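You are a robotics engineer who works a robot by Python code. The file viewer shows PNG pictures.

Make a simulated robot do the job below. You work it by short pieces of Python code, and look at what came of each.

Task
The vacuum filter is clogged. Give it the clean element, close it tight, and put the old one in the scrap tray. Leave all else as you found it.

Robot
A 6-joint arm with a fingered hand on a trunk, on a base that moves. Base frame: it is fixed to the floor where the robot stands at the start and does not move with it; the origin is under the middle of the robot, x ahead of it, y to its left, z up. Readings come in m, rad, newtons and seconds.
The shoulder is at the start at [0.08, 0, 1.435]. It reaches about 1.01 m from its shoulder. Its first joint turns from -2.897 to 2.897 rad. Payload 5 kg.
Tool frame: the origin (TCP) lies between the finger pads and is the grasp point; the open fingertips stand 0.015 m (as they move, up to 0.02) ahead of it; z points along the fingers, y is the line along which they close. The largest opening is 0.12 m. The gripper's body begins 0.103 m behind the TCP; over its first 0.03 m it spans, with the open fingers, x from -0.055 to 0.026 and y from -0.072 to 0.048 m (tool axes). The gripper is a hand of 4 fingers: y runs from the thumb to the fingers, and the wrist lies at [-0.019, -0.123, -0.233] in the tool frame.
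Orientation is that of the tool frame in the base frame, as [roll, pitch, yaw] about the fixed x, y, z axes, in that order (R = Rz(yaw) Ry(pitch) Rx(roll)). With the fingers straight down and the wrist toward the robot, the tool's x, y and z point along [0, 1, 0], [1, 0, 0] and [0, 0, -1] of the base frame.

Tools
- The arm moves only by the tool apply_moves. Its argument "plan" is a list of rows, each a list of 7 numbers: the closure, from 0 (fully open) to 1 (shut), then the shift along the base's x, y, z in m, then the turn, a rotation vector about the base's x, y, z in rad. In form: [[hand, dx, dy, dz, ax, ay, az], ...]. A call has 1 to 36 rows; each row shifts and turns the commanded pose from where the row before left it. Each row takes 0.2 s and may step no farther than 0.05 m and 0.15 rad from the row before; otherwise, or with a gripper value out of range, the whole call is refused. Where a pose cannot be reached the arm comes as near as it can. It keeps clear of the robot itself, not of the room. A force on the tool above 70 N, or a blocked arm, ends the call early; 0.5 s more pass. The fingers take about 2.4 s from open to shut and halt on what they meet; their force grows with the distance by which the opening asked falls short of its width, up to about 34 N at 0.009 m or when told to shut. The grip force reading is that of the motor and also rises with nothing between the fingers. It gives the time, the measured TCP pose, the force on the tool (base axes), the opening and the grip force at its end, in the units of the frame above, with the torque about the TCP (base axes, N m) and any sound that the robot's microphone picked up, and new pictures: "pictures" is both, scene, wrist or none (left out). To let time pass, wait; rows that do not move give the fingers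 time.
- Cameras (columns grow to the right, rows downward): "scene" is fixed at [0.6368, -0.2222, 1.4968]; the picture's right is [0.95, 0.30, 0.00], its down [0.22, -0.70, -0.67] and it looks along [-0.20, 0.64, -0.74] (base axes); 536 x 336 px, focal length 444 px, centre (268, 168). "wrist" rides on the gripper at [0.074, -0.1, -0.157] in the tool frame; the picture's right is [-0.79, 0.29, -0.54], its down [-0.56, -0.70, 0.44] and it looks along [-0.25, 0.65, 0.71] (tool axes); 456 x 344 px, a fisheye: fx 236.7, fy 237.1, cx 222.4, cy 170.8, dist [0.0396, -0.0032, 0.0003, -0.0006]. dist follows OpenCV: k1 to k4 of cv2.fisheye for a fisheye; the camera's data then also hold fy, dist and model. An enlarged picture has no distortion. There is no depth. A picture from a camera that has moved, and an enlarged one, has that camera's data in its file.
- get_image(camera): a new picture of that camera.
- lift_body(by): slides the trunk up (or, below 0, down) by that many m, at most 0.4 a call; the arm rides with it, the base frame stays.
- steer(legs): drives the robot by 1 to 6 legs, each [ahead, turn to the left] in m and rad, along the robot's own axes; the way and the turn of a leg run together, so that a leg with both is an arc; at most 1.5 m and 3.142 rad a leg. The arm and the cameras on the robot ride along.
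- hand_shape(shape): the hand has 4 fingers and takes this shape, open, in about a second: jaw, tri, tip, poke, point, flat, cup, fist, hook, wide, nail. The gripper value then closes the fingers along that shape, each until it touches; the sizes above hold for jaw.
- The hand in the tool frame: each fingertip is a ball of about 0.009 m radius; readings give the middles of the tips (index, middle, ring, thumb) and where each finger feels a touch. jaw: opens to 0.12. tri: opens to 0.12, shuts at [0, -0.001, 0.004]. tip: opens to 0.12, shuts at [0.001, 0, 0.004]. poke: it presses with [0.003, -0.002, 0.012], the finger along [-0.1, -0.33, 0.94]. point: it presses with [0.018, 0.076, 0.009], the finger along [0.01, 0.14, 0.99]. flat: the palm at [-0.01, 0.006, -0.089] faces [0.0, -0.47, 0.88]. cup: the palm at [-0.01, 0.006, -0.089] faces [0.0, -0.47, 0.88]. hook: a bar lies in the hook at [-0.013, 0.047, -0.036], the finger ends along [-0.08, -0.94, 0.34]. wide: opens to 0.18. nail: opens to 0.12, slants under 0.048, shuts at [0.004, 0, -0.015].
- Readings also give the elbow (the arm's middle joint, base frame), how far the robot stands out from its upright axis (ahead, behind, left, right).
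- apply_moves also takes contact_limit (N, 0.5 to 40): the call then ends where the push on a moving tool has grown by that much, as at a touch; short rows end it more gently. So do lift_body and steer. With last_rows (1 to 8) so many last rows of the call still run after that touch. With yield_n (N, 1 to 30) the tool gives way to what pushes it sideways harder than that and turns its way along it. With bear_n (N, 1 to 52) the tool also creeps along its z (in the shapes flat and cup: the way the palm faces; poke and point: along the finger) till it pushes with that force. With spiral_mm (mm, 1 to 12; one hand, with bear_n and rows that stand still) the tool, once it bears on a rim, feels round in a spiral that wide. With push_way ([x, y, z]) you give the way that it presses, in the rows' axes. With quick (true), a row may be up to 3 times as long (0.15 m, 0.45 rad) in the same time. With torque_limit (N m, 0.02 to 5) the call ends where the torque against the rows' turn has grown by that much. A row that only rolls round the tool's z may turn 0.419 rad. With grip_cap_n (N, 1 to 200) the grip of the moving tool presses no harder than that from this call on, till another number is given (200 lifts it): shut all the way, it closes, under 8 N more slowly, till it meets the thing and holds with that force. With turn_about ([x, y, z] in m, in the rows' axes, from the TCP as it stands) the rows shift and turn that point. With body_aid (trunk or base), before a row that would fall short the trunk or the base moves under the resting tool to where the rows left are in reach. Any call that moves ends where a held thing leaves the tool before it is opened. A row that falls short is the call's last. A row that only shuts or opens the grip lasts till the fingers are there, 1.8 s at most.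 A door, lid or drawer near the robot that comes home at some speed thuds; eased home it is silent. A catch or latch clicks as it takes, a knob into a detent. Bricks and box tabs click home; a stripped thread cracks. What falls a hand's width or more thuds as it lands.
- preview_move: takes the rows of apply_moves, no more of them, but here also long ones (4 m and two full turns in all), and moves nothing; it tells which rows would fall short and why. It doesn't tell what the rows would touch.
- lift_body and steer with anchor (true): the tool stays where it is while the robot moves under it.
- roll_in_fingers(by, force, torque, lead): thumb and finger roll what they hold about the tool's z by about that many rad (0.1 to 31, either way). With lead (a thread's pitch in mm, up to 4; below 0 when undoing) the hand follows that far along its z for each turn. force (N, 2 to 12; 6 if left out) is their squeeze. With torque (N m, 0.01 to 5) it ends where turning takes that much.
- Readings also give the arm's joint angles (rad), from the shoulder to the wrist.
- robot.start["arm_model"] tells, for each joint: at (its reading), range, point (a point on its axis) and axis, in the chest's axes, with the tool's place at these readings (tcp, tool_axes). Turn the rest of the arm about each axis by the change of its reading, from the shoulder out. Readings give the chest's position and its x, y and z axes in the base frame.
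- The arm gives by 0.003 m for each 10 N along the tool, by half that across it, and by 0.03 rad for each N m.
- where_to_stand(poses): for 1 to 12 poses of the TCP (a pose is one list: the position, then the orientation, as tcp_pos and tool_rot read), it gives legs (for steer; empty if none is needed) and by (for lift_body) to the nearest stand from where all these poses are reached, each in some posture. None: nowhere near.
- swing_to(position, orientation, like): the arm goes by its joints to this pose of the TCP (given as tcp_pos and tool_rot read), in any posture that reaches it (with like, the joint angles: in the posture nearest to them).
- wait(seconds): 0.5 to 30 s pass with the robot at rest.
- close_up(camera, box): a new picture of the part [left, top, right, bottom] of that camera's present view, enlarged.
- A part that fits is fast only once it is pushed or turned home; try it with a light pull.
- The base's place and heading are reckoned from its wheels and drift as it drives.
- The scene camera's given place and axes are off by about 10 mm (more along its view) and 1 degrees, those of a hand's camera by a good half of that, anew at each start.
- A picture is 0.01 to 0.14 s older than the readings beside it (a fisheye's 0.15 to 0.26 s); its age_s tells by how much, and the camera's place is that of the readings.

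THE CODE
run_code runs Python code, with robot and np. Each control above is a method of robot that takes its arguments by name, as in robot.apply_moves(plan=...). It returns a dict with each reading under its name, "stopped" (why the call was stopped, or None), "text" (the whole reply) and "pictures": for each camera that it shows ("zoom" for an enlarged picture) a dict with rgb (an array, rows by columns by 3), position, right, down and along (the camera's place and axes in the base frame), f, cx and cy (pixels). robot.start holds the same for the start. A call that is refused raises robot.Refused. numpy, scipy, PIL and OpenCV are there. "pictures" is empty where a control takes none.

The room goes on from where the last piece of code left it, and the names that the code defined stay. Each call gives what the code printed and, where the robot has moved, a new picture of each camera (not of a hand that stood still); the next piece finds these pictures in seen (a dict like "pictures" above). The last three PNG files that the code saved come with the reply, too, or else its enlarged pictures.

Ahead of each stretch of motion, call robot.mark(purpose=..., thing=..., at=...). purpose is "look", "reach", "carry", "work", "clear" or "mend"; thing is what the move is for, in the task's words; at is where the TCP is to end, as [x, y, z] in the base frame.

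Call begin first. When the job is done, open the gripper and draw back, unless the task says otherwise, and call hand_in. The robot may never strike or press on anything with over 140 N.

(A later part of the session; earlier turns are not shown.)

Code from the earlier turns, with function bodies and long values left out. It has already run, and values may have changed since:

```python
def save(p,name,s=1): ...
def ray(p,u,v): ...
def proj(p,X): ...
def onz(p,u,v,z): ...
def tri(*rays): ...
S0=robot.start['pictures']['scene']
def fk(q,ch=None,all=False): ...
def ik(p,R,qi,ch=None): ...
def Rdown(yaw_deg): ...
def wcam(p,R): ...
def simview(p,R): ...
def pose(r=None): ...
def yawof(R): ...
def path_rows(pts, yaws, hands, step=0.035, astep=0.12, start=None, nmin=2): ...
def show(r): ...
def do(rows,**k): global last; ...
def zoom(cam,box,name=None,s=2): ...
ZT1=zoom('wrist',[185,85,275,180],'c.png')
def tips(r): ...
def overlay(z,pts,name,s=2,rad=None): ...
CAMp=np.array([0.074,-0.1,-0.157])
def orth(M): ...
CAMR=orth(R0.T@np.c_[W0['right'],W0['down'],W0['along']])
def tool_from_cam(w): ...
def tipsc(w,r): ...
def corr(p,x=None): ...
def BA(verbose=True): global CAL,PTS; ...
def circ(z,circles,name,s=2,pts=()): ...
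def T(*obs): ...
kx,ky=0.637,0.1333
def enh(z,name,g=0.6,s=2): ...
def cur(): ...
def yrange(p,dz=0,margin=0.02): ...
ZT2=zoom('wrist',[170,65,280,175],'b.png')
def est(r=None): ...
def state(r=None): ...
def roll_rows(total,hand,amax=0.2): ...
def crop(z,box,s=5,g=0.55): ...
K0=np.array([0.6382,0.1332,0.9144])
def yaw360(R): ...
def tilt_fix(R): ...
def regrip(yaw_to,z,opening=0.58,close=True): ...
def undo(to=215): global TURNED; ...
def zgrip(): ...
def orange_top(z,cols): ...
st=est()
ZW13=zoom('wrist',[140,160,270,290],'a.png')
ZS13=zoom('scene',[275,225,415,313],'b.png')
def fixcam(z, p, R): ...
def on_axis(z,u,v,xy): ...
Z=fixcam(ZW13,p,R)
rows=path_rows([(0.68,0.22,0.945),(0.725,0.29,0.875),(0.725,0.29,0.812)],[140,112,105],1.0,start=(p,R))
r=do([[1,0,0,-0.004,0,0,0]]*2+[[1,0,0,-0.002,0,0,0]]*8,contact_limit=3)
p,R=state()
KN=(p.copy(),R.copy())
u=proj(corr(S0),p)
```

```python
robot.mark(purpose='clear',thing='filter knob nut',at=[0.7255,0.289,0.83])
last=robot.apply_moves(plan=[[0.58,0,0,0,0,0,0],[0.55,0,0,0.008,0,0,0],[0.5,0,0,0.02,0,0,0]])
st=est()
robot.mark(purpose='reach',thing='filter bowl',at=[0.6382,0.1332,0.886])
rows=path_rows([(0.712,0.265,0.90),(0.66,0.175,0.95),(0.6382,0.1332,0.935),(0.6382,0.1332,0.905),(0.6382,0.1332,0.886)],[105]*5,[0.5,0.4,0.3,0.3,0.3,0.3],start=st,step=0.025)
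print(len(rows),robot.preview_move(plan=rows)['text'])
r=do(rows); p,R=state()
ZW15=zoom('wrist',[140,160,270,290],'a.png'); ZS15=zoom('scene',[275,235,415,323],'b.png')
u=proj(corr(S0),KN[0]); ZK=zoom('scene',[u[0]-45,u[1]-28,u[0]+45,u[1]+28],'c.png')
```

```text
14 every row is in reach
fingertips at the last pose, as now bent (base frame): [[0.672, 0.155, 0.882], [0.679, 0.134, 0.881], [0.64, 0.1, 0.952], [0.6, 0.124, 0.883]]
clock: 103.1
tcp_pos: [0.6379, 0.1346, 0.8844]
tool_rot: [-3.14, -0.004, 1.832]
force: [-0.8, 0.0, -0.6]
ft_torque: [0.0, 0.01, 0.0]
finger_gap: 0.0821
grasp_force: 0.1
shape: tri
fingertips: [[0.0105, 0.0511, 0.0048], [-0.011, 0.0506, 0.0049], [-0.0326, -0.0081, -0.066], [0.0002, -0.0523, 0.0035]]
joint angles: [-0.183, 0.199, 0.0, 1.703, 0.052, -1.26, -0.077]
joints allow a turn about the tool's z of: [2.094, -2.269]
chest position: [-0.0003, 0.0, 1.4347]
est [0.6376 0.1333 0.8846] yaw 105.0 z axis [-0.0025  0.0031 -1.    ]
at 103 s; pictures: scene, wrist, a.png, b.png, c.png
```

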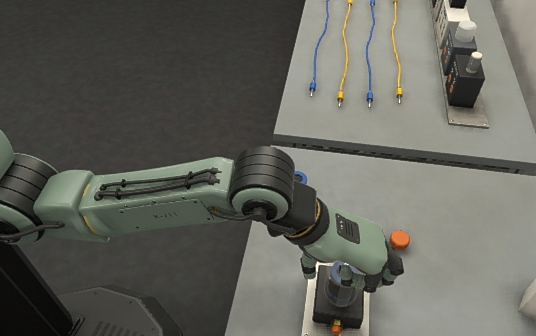

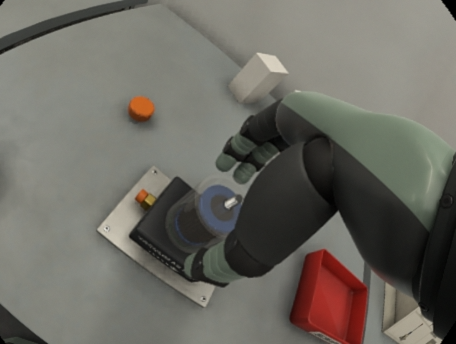

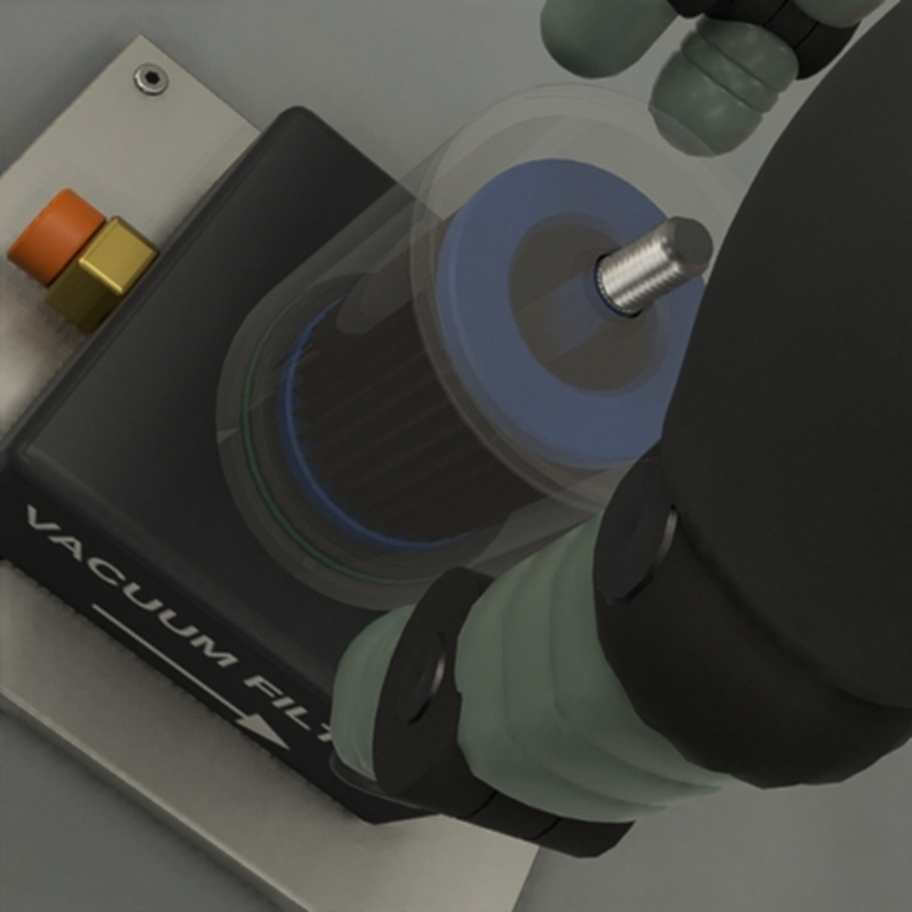

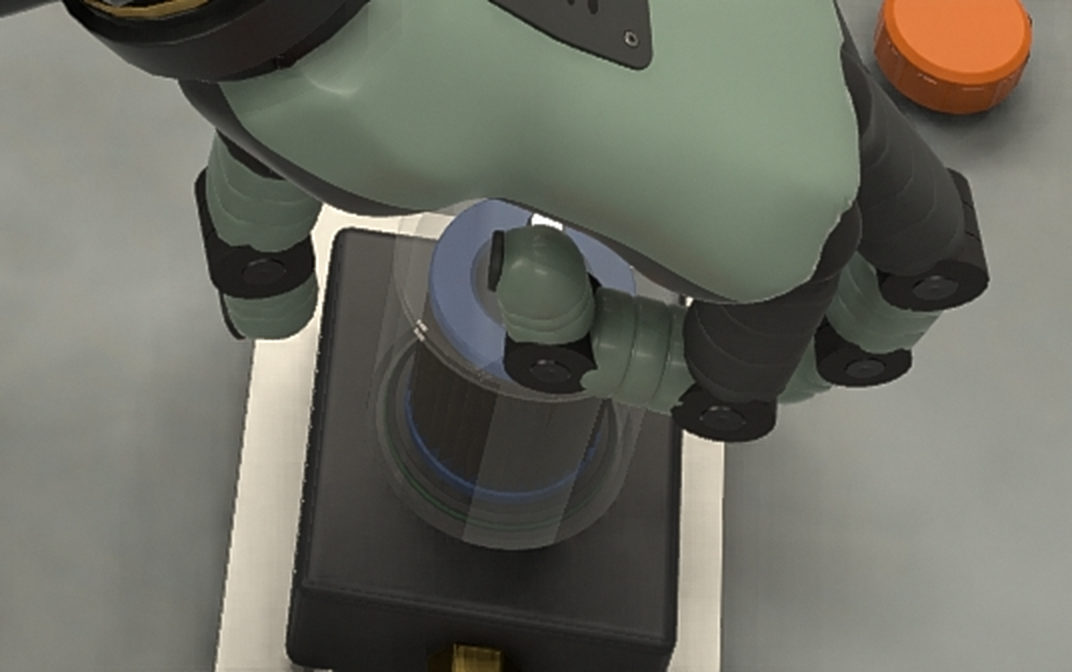

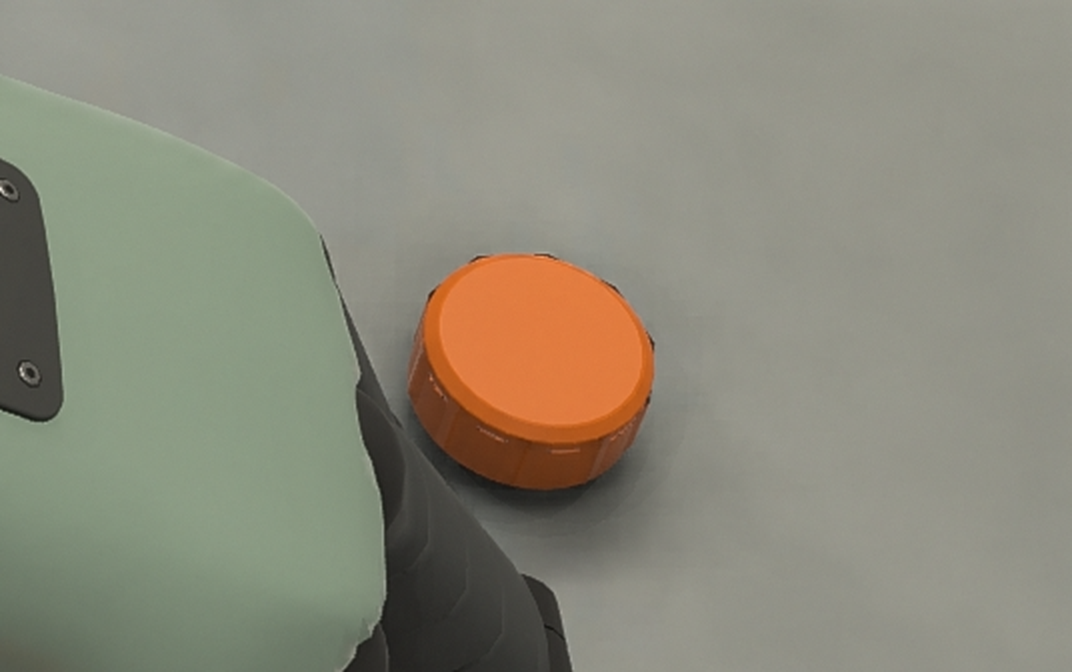

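```python
ZT15=fixcam(zoom('wrist',[280,244,380,344],'b.png'),p,R)
ZKW=fixcam(zoom('wrist',[112,80,172,140]),p,R)
Z15=fixcam(ZW15,p,R); print('rod top',on_axis(Z15,692,245,K0[:2]),'hole',on_axis(Z15,627,286,K0[:2]))
r=do([[1,0,0,0,0,0,0]]*4,grip_cap_n=22); p,R=state(); BG=(p.copy(),R.copy())
ZW16=zoom('wrist',[140,160,270,290],'a.png')
```

```text
rod top [0.6382 0.1333 0.9112] hole [0.6381 0.1329 0.8971]
clock: 105.4
tcp_pos: [0.6379, 0.1345, 0.8844]
tool_rot: [3.141, -0.004, 1.832]
force: [-0.1, 0.0, -0.6]
mean force: [0.1, 0.11, 0.03]
ft_torque: [0.0, 0.04, 0.01]
finger_gap: 0.0483
grasp_force: 21.0
shape: tri
fingertips: [[0.0113, 0.0327, 0.0049], [-0.0119, 0.0332, 0.0034], [-0.0334, -0.0069, -0.075], [-0.0009, -0.0353, 0.0032]]
touch: [[0.0088, 0.0267, 0.0039], [-0.0097, 0.0274, 0.0031], -, [0.0002, -0.029, 0.0034]]
joint angles: [-0.183, 0.197, 0.0, 1.705, 0.052, -1.258, -0.075]
joints allow a turn about the tool's z of: [2.094, -2.269]
chest position: [-0.0004, -0.0001, 1.4346]
est [0.6374 0.1333 0.8845] yaw 104.9 z axis [-0.0007  0.0039 -1.    ]
at 105 s; pictures: scene, wrist, b.png, a.png
```

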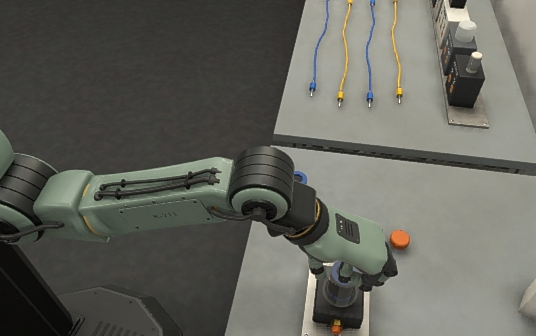

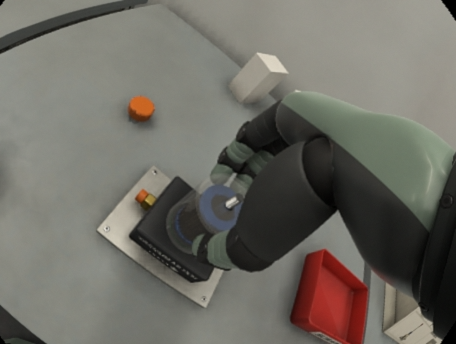

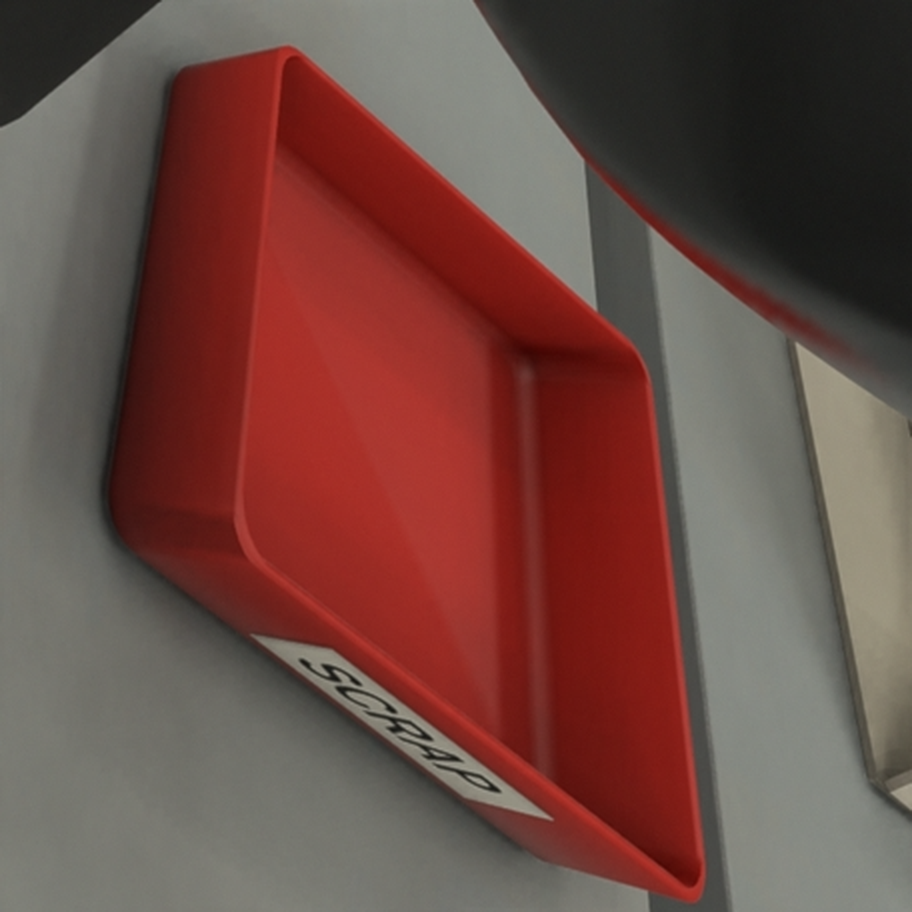

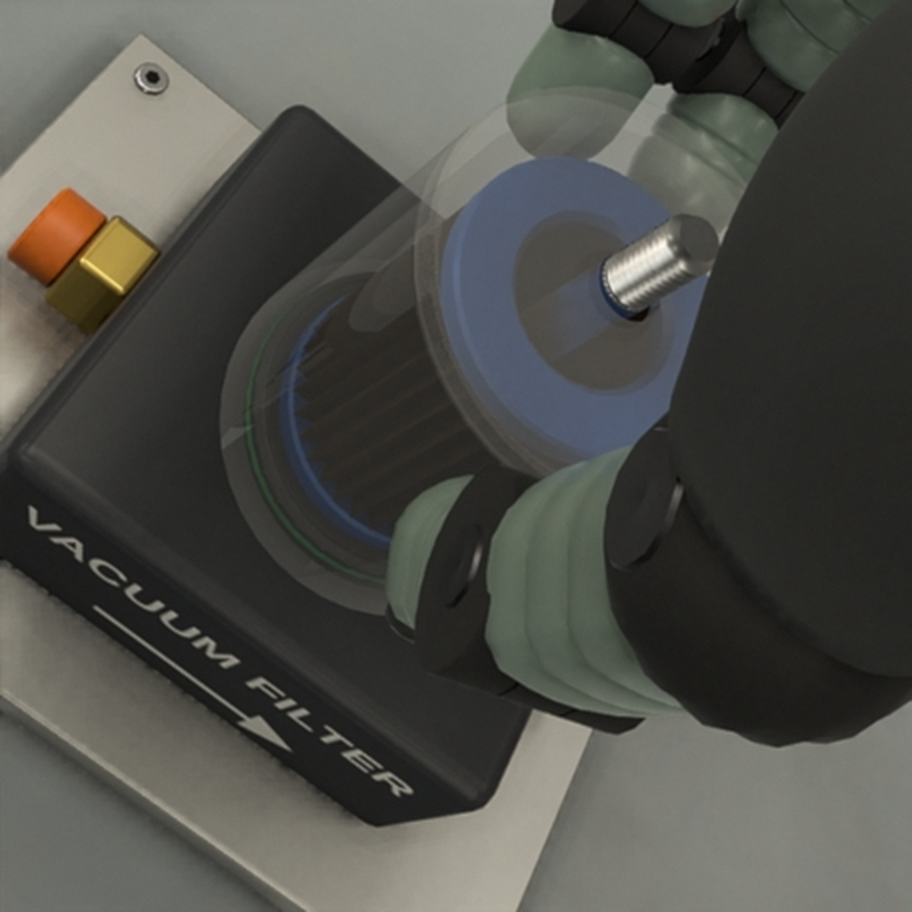

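```python
robot.mark(purpose='carry',thing='filter bowl',at=[0.645,0.385,0.838])
r=do([[1,0,0,0.004,0,0,0]]*5,contact_limit=12)
if r['stopped'] is None and abs(r['force'][2])<4:
    r=do([[1,0,0,d,0,0,0] for d in (0.01,0.016,0.02,0.02,0.014,0.006)])
p,R=state()
ZW17=zoom('wrist',[130,160,260,290],'a.png'); ZS17=zoom('scene',[275,225,415,313],'b.png')
```

```text
clock: 106.8
tcp_pos: [0.6394, 0.1347, 0.9064]
tool_rot: [3.141, -0.004, 1.832]
force: [-0.5, 0.0, -0.4]
ft_torque: [0.01, 0.0, -0.01]
finger_gap: 0.0477
grasp_force: 22.1
shape: tri
fingertips: [[0.011, 0.033, 0.0055], [-0.0119, 0.0337, 0.005], [-0.0333, -0.0065, -0.0779], [-0.0001, -0.0363, 0.0029]]
touch: [[0.0101, 0.0271, 0.0049], [-0.0101, 0.0271, 0.0057], -, [0.0003, -0.029, 0.003]]
joint angles: [-0.183, 0.213, 0.0, 1.751, 0.051, -1.318, -0.072]
joints allow a turn about the tool's z of: [1.92, -2.443]
chest position: [-0.0004, -0.0001, 1.4346]
clock: 108.3
tcp_pos: [0.6373, 0.1328, 0.9917]
tool_rot: [3.14, -0.003, 1.83]
force: [0.5, 0.4, -0.9]
ft_torque: [-0.01, 0.0, 0.0]
finger_gap: 0.0477
grasp_force: 22.1
shape: tri
fingertips: [[0.011, 0.033, 0.0055], [-0.0119, 0.0337, 0.005], [-0.0333, -0.0065, -0.0779], [-0.0001, -0.0363, 0.0029]]
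touch: [[0.0103, 0.0262, 0.0042], [-0.0101, 0.0271, 0.0052], -, [0.0002, -0.0289, 0.0029]]
joint angles: [-0.185, 0.291, 0.0, 1.908, 0.049, -1.555, -0.059]
joints allow a turn about the tool's z of: [1.396, -1.571]
chest position: [-0.0003, -0.0002, 1.4346]
est [0.6373 0.1335 0.9916] yaw 104.9 z axis [ 0.0004  0.0042 -1.    ]
at 108 s; pictures: scene, wrist, a.png, b.png
```

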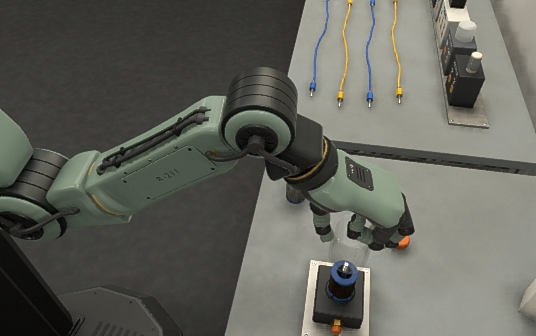

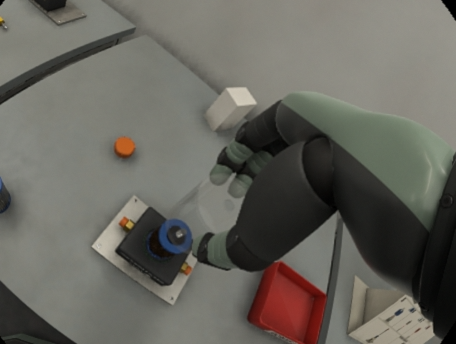

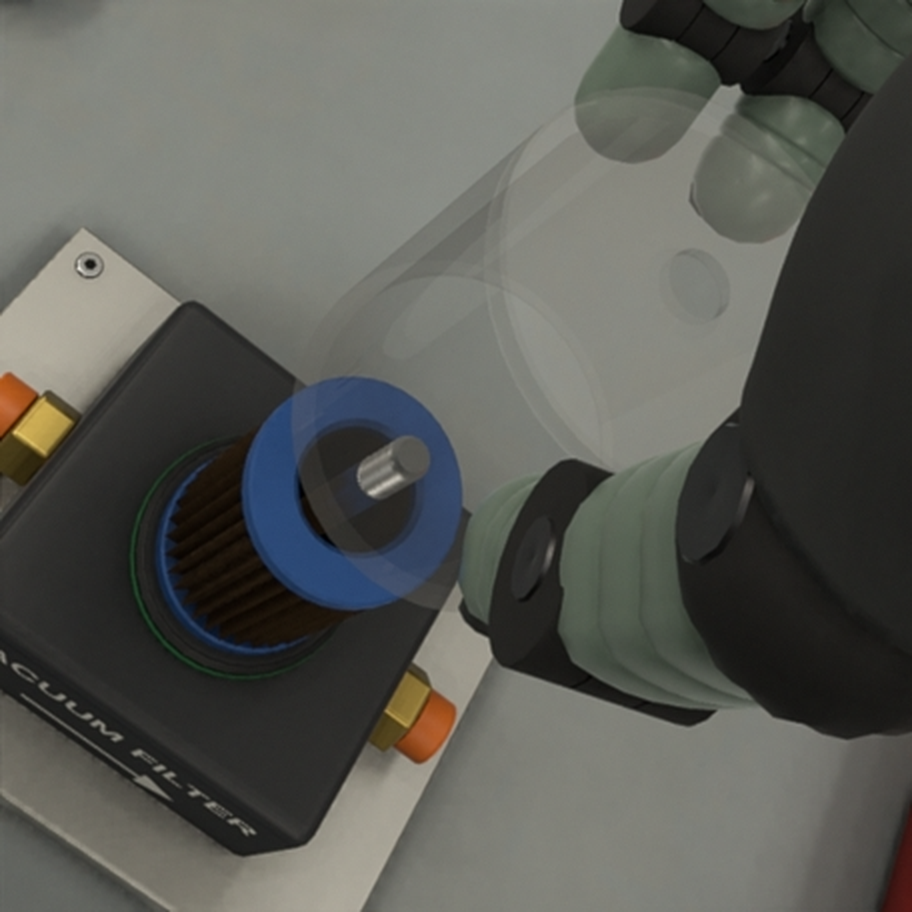

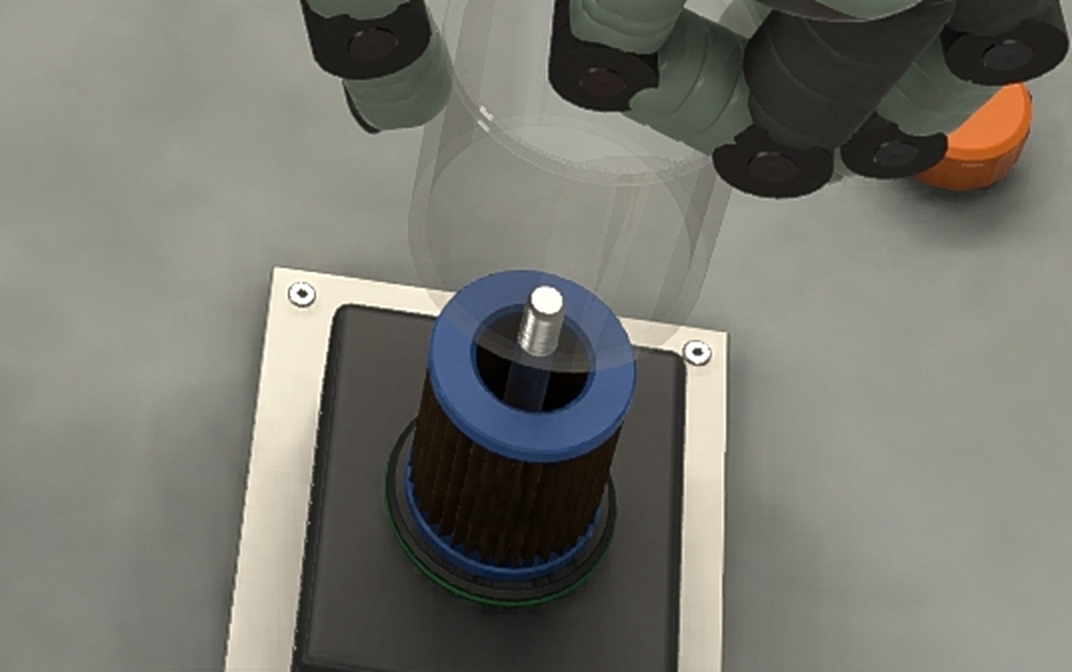

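```python
rows=path_rows([(0.64,0.23,0.985),(0.645,0.35,0.915),(0.645,0.375,0.85)],[105]*3,1.0,start=(p,R),step=0.03)
print(len(rows),robot.preview_move(plan=rows)['text'])
robot.mark(purpose='carry',thing='filter bowl',at=[0.645,0.375,0.837])
r=robot.apply_moves(plan=rows); last=r; print(r['stopped'],r['tcp_pos'],r['force'])
assert r['stopped'] is None
r=do([[1,0,0,-0.004,0,0,0]]*2+[[1,0,0,-0.002,0,0,0]]*8,contact_limit=3); p,R=state()
BW=(p.copy(),R.copy())
ZW18=zoom('wrist',[140,160,270,290],'a.png')
u=proj(corr(S0),p-[0,0,0.02]); ZS18=zoom('scene',[u[0]-55,u[1]-35,u[0]+55,u[1]+35],'b.png')
```

```text
12 every row is in reach
fingertips at the last pose, as now bent (base frame): [[0.675, 0.395, 0.845], [0.681, 0.373, 0.845], [0.649, 0.343, 0.928], [0.612, 0.367, 0.847]]
None [0.6475, 0.3749, 0.8508] [0.0, -0.1, -0.2]
clock: 113.2
tcp_pos: [0.6464, 0.3754, 0.8372]
tool_rot: [3.138, 0.001, 1.84]
force: [1.1, -0.4, 0.6]
ft_torque: [0.04, -0.02, -0.03]
finger_gap: 0.0477
grasp_force: 21.8
shape: tri
fingertips: [[0.011, 0.033, 0.0055], [-0.0119, 0.0337, 0.005], [-0.0322, -0.005, -0.0782], [0.0, -0.0358, 0.0024]]
touch: [[0.0103, 0.0268, 0.0048], [-0.0102, 0.0278, 0.0043], -, [0.0004, -0.0292, 0.0032]]
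joint angles: [-0.621, 0.461, 0.0, 1.171, -0.246, -1.026, 0.414]
joints allow a turn about the tool's z of: [1.047, -1.396]
chest position: [-0.0006, -0.0002, 1.4346]
stopped in row 7: the force on the tool changed by as much as was asked; the commanded pose now lies on the row's line, as far along as the tool got
est [0.6468 0.3755 0.8369] yaw 105.4 z axis [ 0.0038  0.0013 -1.    ]
at 113 s; pictures: scene, wrist, a.png, b.png
```

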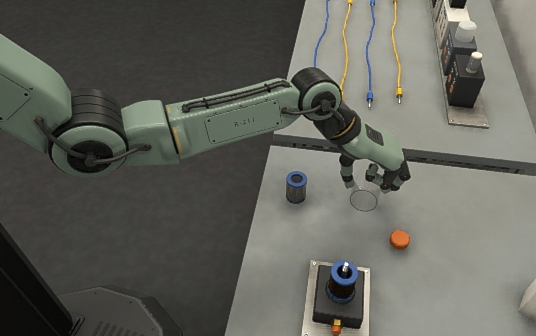

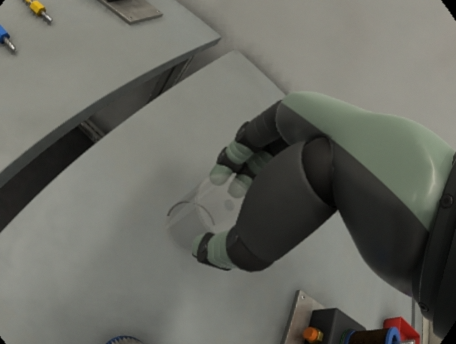

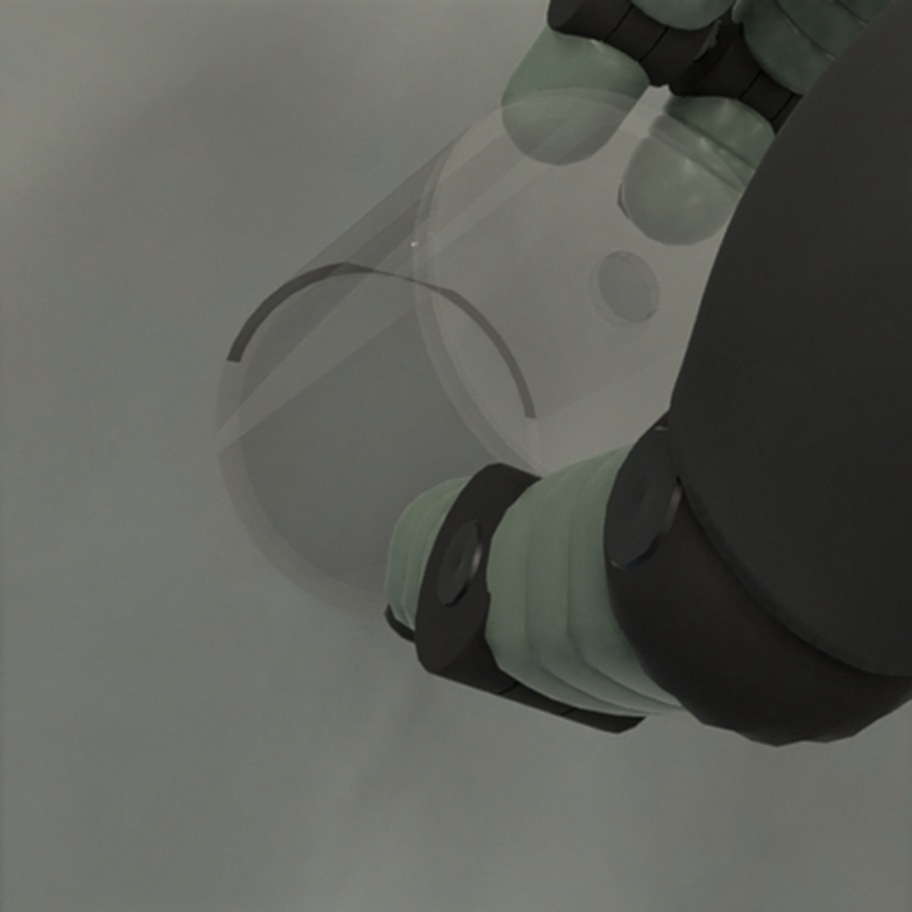

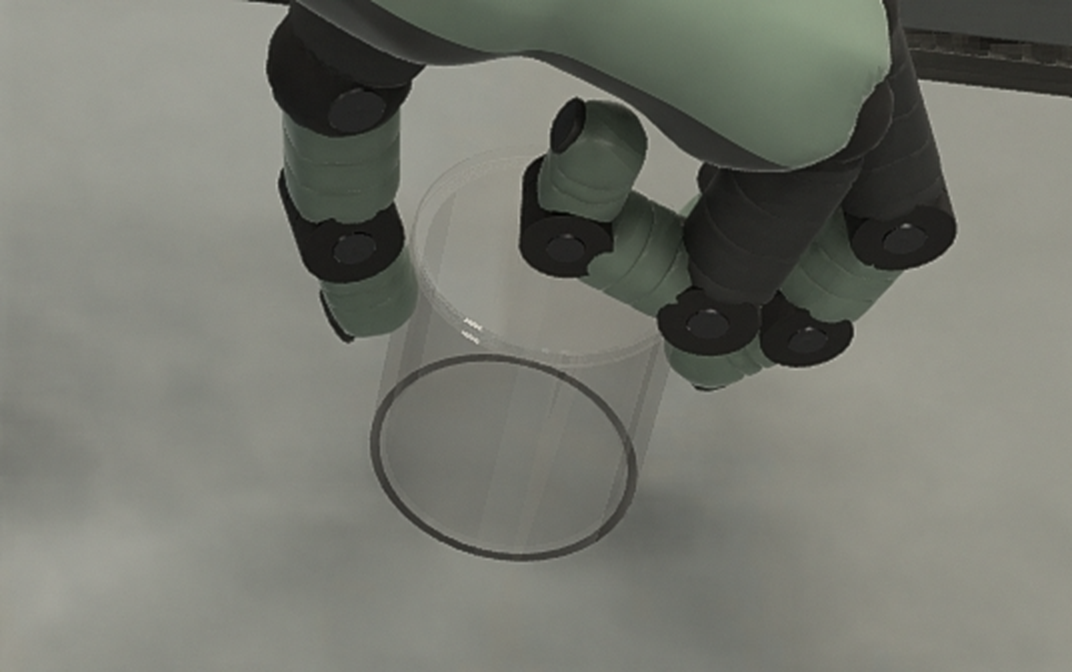

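```python
ZOLD=zoom('scene',[297,252,387,308]); enh(ZOLD,'c.png',0.7)
TR=[T((ZT15,288,50),(ZT2,150,315),(ZT1,178,362)),T((ZT15,643,362),(ZT2,430,92),(ZT1,520,190)),T((ZT15,698,895),(ZT2,742,398)),T((ZT15,240,535),(ZT1,515,785))]
for t in TR: print(t)
TC=np.mean([t[0] for t in TR],0); print(TC, yrange((TC[0],TC[1],0.832)))
robot.mark(purpose='clear',thing='filter bowl',at=[0.647,0.375,0.88])
last=robot.apply_moves(plan=[[0.36,0,0,0,0,0,0],[0.36,0,0,0.012,0,0,0],[0.36,0,0,0.025,0,0,0]])
st=est()
robot.mark(purpose='reach',thing='old element',at=[0.638,0.1333,0.876])
rows=path_rows([(0.646,0.345,0.925),(0.64,0.19,0.95),(0.638,0.1333,0.93),(0.638,0.1333,0.90),(0.638,0.1333,0.877)],[105,100,95,95,95],[0.36,0.4,0.42,0.42,0.42,0.42],start=st,step=0.027)
print(len(rows),robot.preview_move(plan=rows)['text'])
r=do(rows); p,R=state()
ZW19=fixcam(zoom('wrist',[140,160,270,290],'a.png'),p,R)
u=proj(corr(S0),BW[0]-[0,0,0.02]); ZB=zoom('scene',[u[0]-55,u[1]-35,u[0]+55,u[1]+35],'b.png')
```

```text
(array([ 0.7756, -0.0654,  0.8208]), [0.001001502539371204, 0.0006833439852260294, 0.0013435873293049143])
(array([ 0.7958, -0.222 ,  0.8192]), [0.00243484284439429, 0.0022319019269631713, 0.0006320482595613193])
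(array([ 0.6735, -0.2333,  0.8225]), [0.0015800947940268443, 0.001580094794026872])
(array([ 0.6518, -0.0722,  0.8272]), [0.0006173262757098343, 0.0006173262757098073])
[ 0.7242 -0.1483  0.8224] [-10, 145]
15 every row is in reach
fingertips at the last pose, as now bent (base frame): [[0.685, 0.15, 0.872], [0.687, 0.127, 0.872], [0.633, 0.101, 0.942], [0.59, 0.131, 0.874]]
clock: 118.8
tcp_pos: [0.6395, 0.136, 0.8756]
tool_rot: [-3.135, -0.002, 1.656]
force: [0.7, -0.1, -0.1]
ft_torque: [0.0, 0.03, -0.01]
finger_gap: 0.0694
grasp_force: 0.2
shape: tri
fingertips: [[0.0109, 0.0442, 0.0051], [-0.012, 0.0436, 0.0049], [-0.0328, -0.008, -0.0649], [0.0006, -0.0447, 0.0036]]
joint angles: [-0.236, 0.195, 0.0, 1.686, -0.093, -1.25, 0.15]
joints allow a turn about the tool's z of: [2.443, -2.443]
chest position: [-0.0003, -0.0001, 1.4347]
est [0.6388 0.1353 0.8763] yaw 94.9 z axis [-0.0071  0.0013 -1.    ]
at 119 s; pictures: scene, wrist, c.png, a.png, b.png
```

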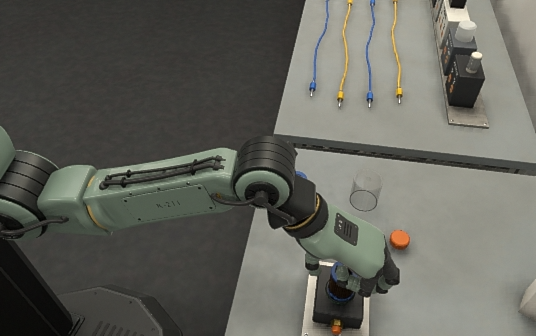

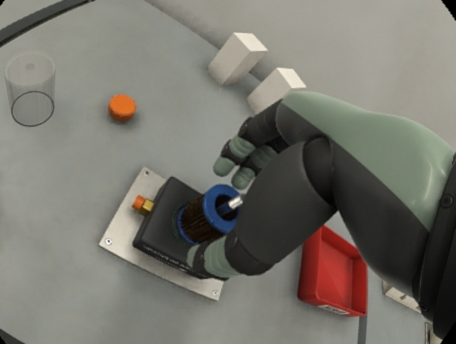

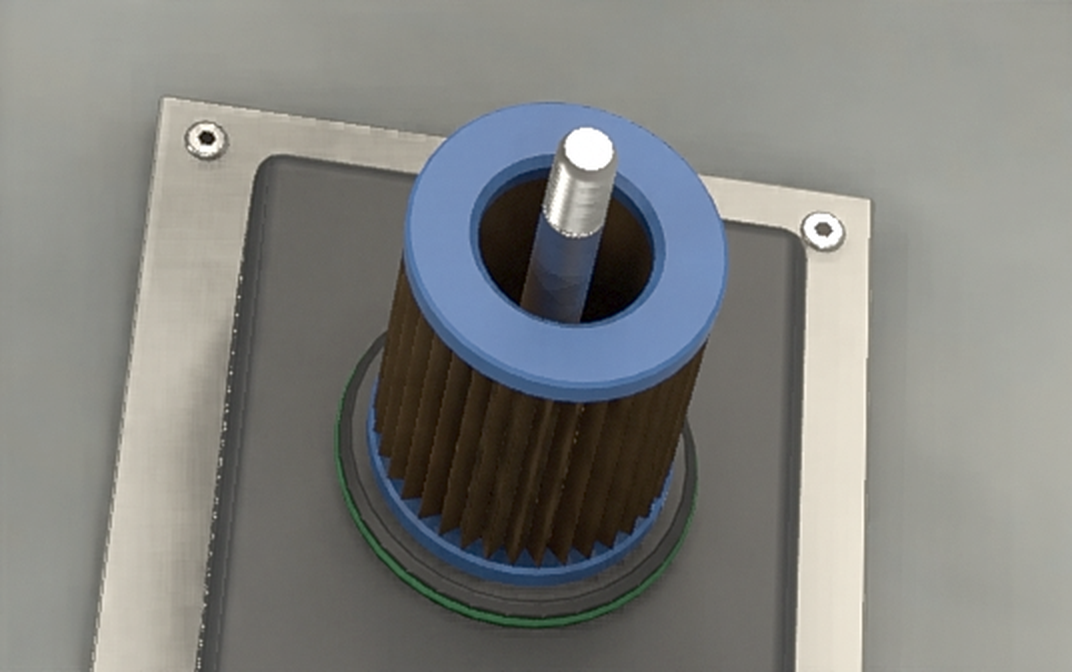

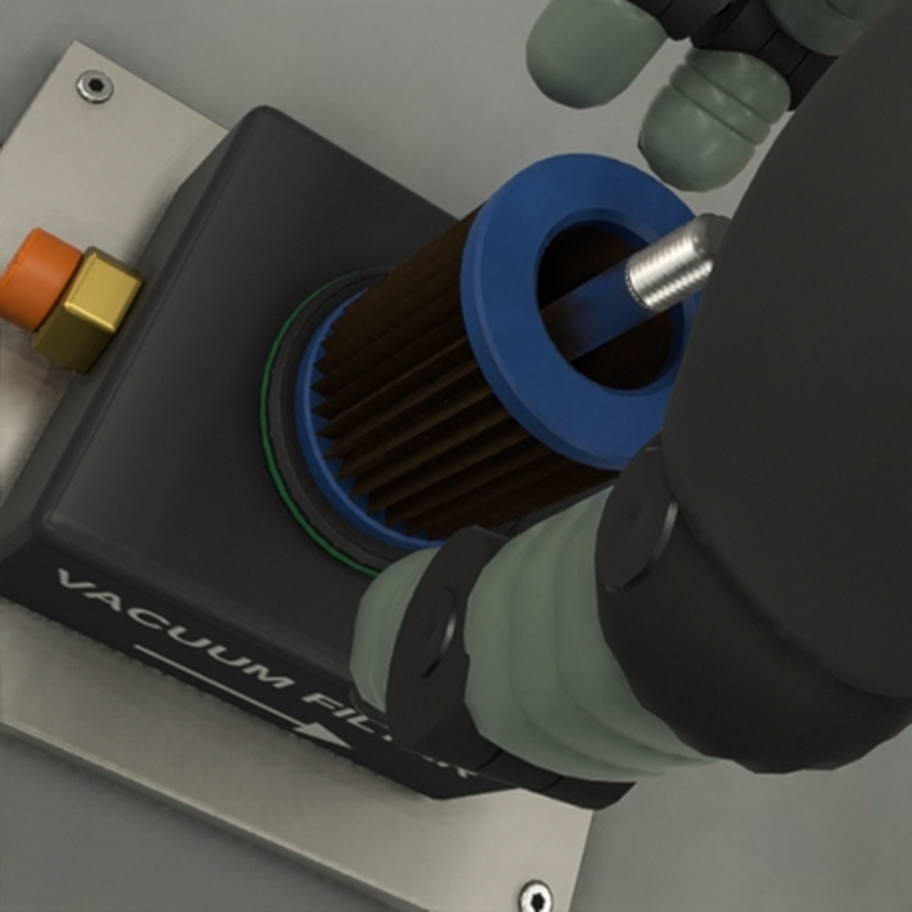

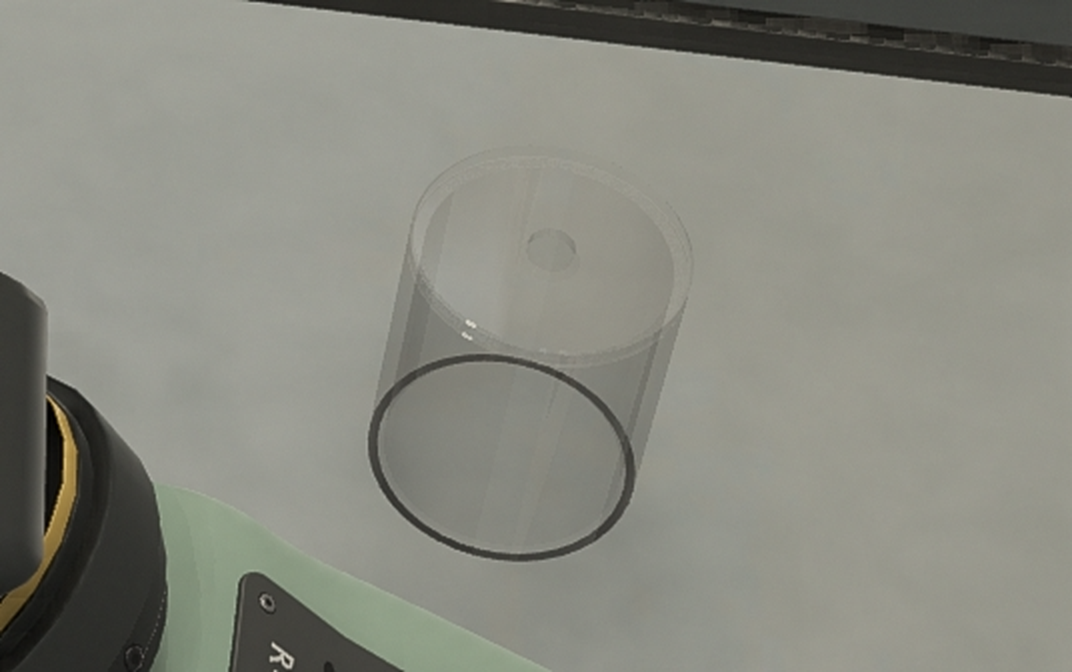

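```python
print('el top',onz(corr(ZW19),611/2,300/2,0.8868),'thread base',on_axis(ZW19,652,281,K0[:2]))
d=np.array([0.638,0.1333,0.876])-p; d[2]=0
r=do([[0.55]+list(d)+[0,0,0]]+[[1,0,0,0,0,0,0]]*3,grip_cap_n=14); p,R=state(); EG=(p.copy(),R.copy())
ZW20=fixcam(zoom('wrist',[140,160,270,290],'a.png'),p,R)
robot.mark(purpose='carry',thing='old element',at=[0.724,-0.148,0.83])
r=do([[1,0,0,0.004,0,0,0]]*5,contact_limit=12); p,R=state()
ZW21=fixcam(zoom('wrist',[140,160,270,290],'b.png'),p,R)
```

```text
el top [0.6375 0.1352 0.8868] thread base [0.6387 0.134  0.8937]
clock: 121.5
tcp_pos: [0.6394, 0.1341, 0.8765]
tool_rot: [-3.135, -0.002, 1.656]
force: [0.0, 1.3, 1.1]
mean force: [0.31, 0.21, 0.29]
ft_torque: [0.01, -0.05, -0.01]
finger_gap: 0.0321
grasp_force: 14.0
shape: tri
fingertips: [[0.0106, 0.0241, 0.0055], [-0.0115, 0.025, 0.0039], [-0.0333, -0.007, -0.0746], [-0.0005, -0.0276, 0.0027]]
touch: [[0.0089, 0.0177, 0.0059], [-0.009, 0.0174, 0.0039], -, [-0.0008, -0.021, 0.0026]]
joint angles: [-0.23, 0.192, 0.0, 1.691, -0.089, -1.248, 0.147]
joints allow a turn about the tool's z of: [2.443, -2.443]
chest position: [-0.0004, -0.0001, 1.4346]
est [0.6391 0.1328 0.8765] yaw 94.9 z axis [-0.0056  0.0026 -1.    ]
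clock: 122.9
tcp_pos: [0.6375, 0.134, 0.896]
tool_rot: [-3.135, -0.002, 1.656]
force: [0.1, -0.5, -0.2]
ft_torque: [-0.02, 0.0, -0.02]
finger_gap: 0.0319
grasp_force: 13.9
shape: tri
fingertips: [[0.0126, 0.0244, 0.0052], [-0.0115, 0.025, 0.0039], [-0.0328, -0.0056, -0.0782], [-0.0005, -0.0276, 0.0027]]
touch: [[0.0086, 0.0185, 0.0051], [-0.0093, 0.0182, 0.0055], -, [-0.0012, -0.0213, 0.0029]]
joint angles: [-0.232, 0.201, 0.0, 1.737, -0.089, -1.306, 0.141]
joints allow a turn about the tool's z of: [1.745, -2.618]
chest position: [-0.0004, -0.0002, 1.4347]
est [0.6374 0.133  0.8959] yaw 94.9 z axis [-0.0061  0.0014 -1.    ]
at 123 s; pictures: scene, wrist, a.png, b.png
```

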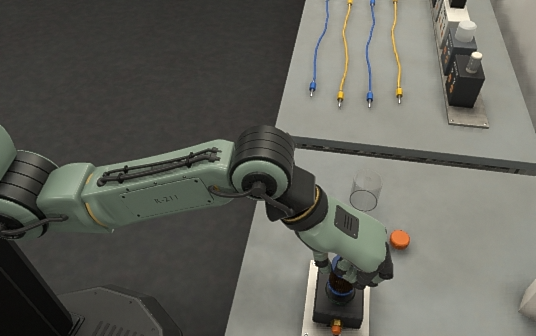

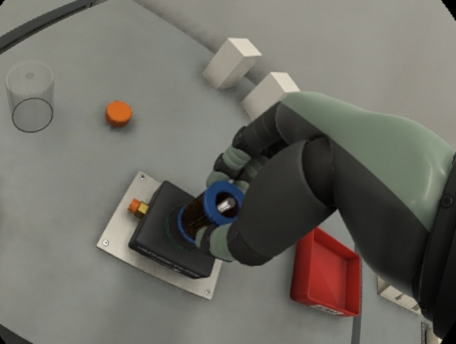

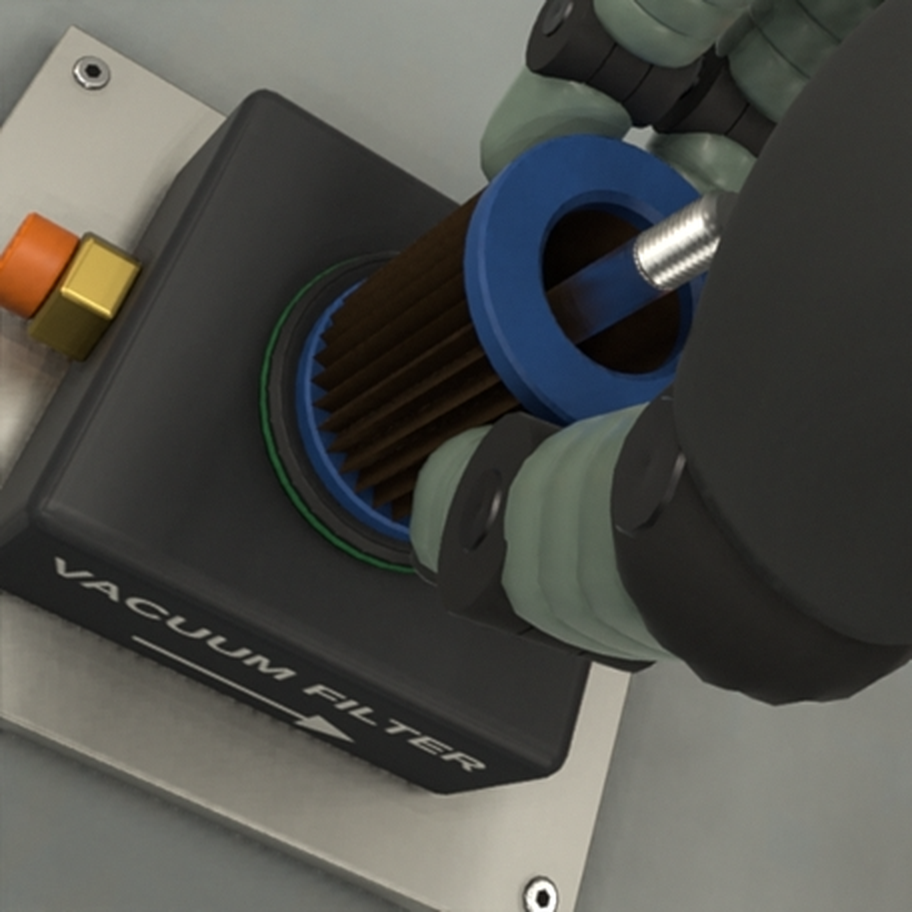

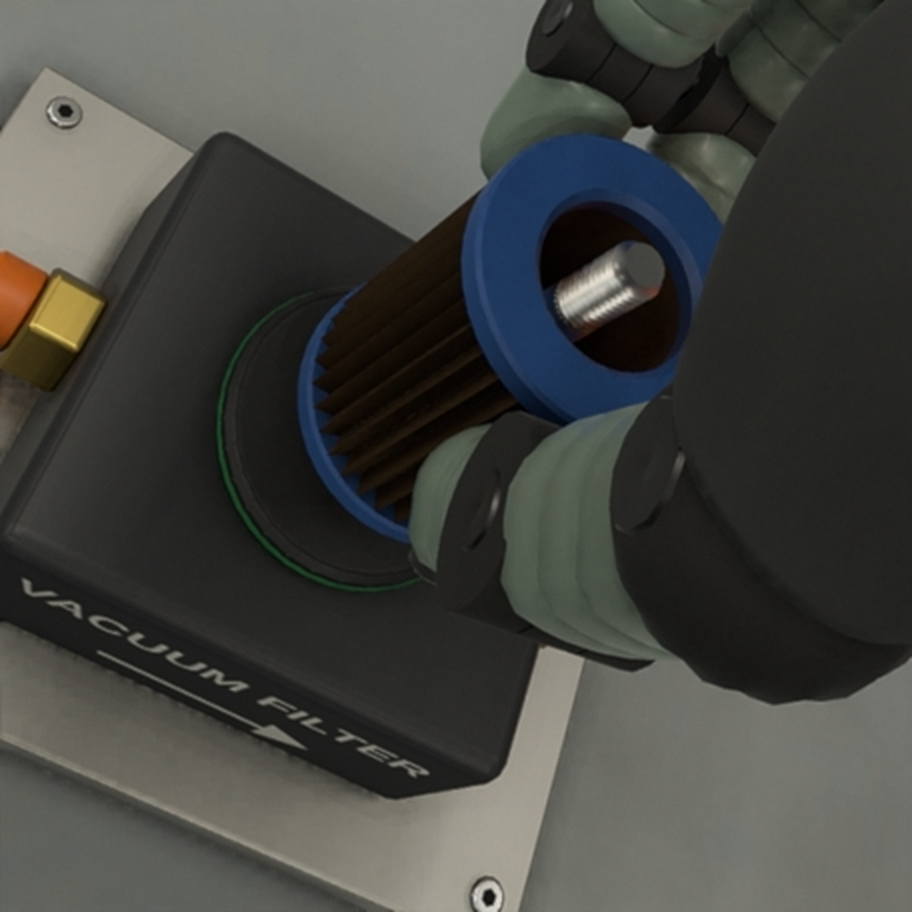

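```python
up=[[1,0,0,d,0,0,0] for d in (0.008,0.016,0.02,0.02)]
st=(p+[0,0,0.064],R)
rows=path_rows([(0.6385,0.128,0.98),(0.66,0.06,0.985),(0.71,-0.11,0.93),(0.72,-0.148,0.87),(0.72,-0.148,0.842)],[95,90,80,78,78],1.0,start=st,step=0.028)
rows=up+rows
X=p+np.cumsum(np.array(rows)[:,1:4],0); print(X.round(3))
print(len(rows),robot.preview_move(plan=rows)['text'])
r=robot.apply_moves(plan=rows); last=r; print(r['stopped'],r['tcp_pos'],r['force'])
assert r['stopped'] is None
r=do([[1,0,0,-0.004,0,0,0]]*2+[[1,0,0,-0.002,0,0,0]]*8,contact_limit=3); p,R=state()
ZW22=fixcam(zoom('wrist',[110,130,290,310],'a.png'),p,R)
ZEMPTY=zoom('scene',[297,252,387,308]); enh(ZEMPTY,'b.png',0.6)
```

```text
[[ 0.637  0.133  0.904]
 [ 0.637  0.133  0.92 ]
 [ 0.637  0.133  0.94 ]
 [ 0.637  0.133  0.96 ]
 [ 0.638  0.13   0.978]
 [ 0.641  0.12   0.982]
 [ 0.647  0.099  0.984]
 [ 0.656  0.072  0.985]
 [ 0.664  0.047  0.985]
 [ 0.672  0.021  0.982]
 [ 0.68  -0.007  0.976]
 [ 0.689 -0.035  0.967]
 [ 0.696 -0.062  0.957]
 [ 0.703 -0.086  0.945]
 [ 0.709 -0.106  0.933]
 [ 0.714 -0.124  0.918]
 [ 0.718 -0.139  0.897]
 [ 0.72  -0.147  0.876]
 [ 0.72  -0.148  0.858]
 [ 0.72  -0.148  0.842]]
20 every row is in reach
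fingertips at the last pose, as now bent (base frame): [[0.747, -0.141, 0.838], [0.743, -0.164, 0.839], [0.709, -0.179, 0.921], [0.693, -0.142, 0.84]]
None [0.7203, -0.148, 0.8412] [0.4, 0.2, -0.8]
clock: 129.6
tcp_pos: [0.7206, -0.1482, 0.8272]
tool_rot: [3.136, 0.002, 1.363]
force: [-0.1, -0.4, 0.8]
ft_torque: [0.01, 0.05, 0.03]
finger_gap: 0.0323
grasp_force: 13.8
shape: tri
fingertips: [[0.0114, 0.023, 0.0053], [-0.0111, 0.0236, 0.004], [-0.0328, -0.0056, -0.0782], [-0.0005, -0.0276, 0.0027]]
touch: [[0.0078, 0.0179, 0.0058], [-0.0092, 0.0178, 0.0042], -, [-0.0018, -0.0215, 0.0028]]
joint angles: [0.267, 0.396, 0.0, 1.243, 0.038, -0.99, -0.07]
joints allow a turn about the tool's z of: [1.571, -1.222]
chest position: [-0.0008, -0.0002, 1.4346]
stopped in row 8: the force on the tool changed by as much as was asked; the commanded pose now lies on the row's line, as far along as the tool got
est [ 0.7201 -0.1492  0.8268] yaw 78.1 z axis [ 0.0045 -0.0046 -1.    ]
at 130 s; pictures: scene, wrist, a.png, b.png
```

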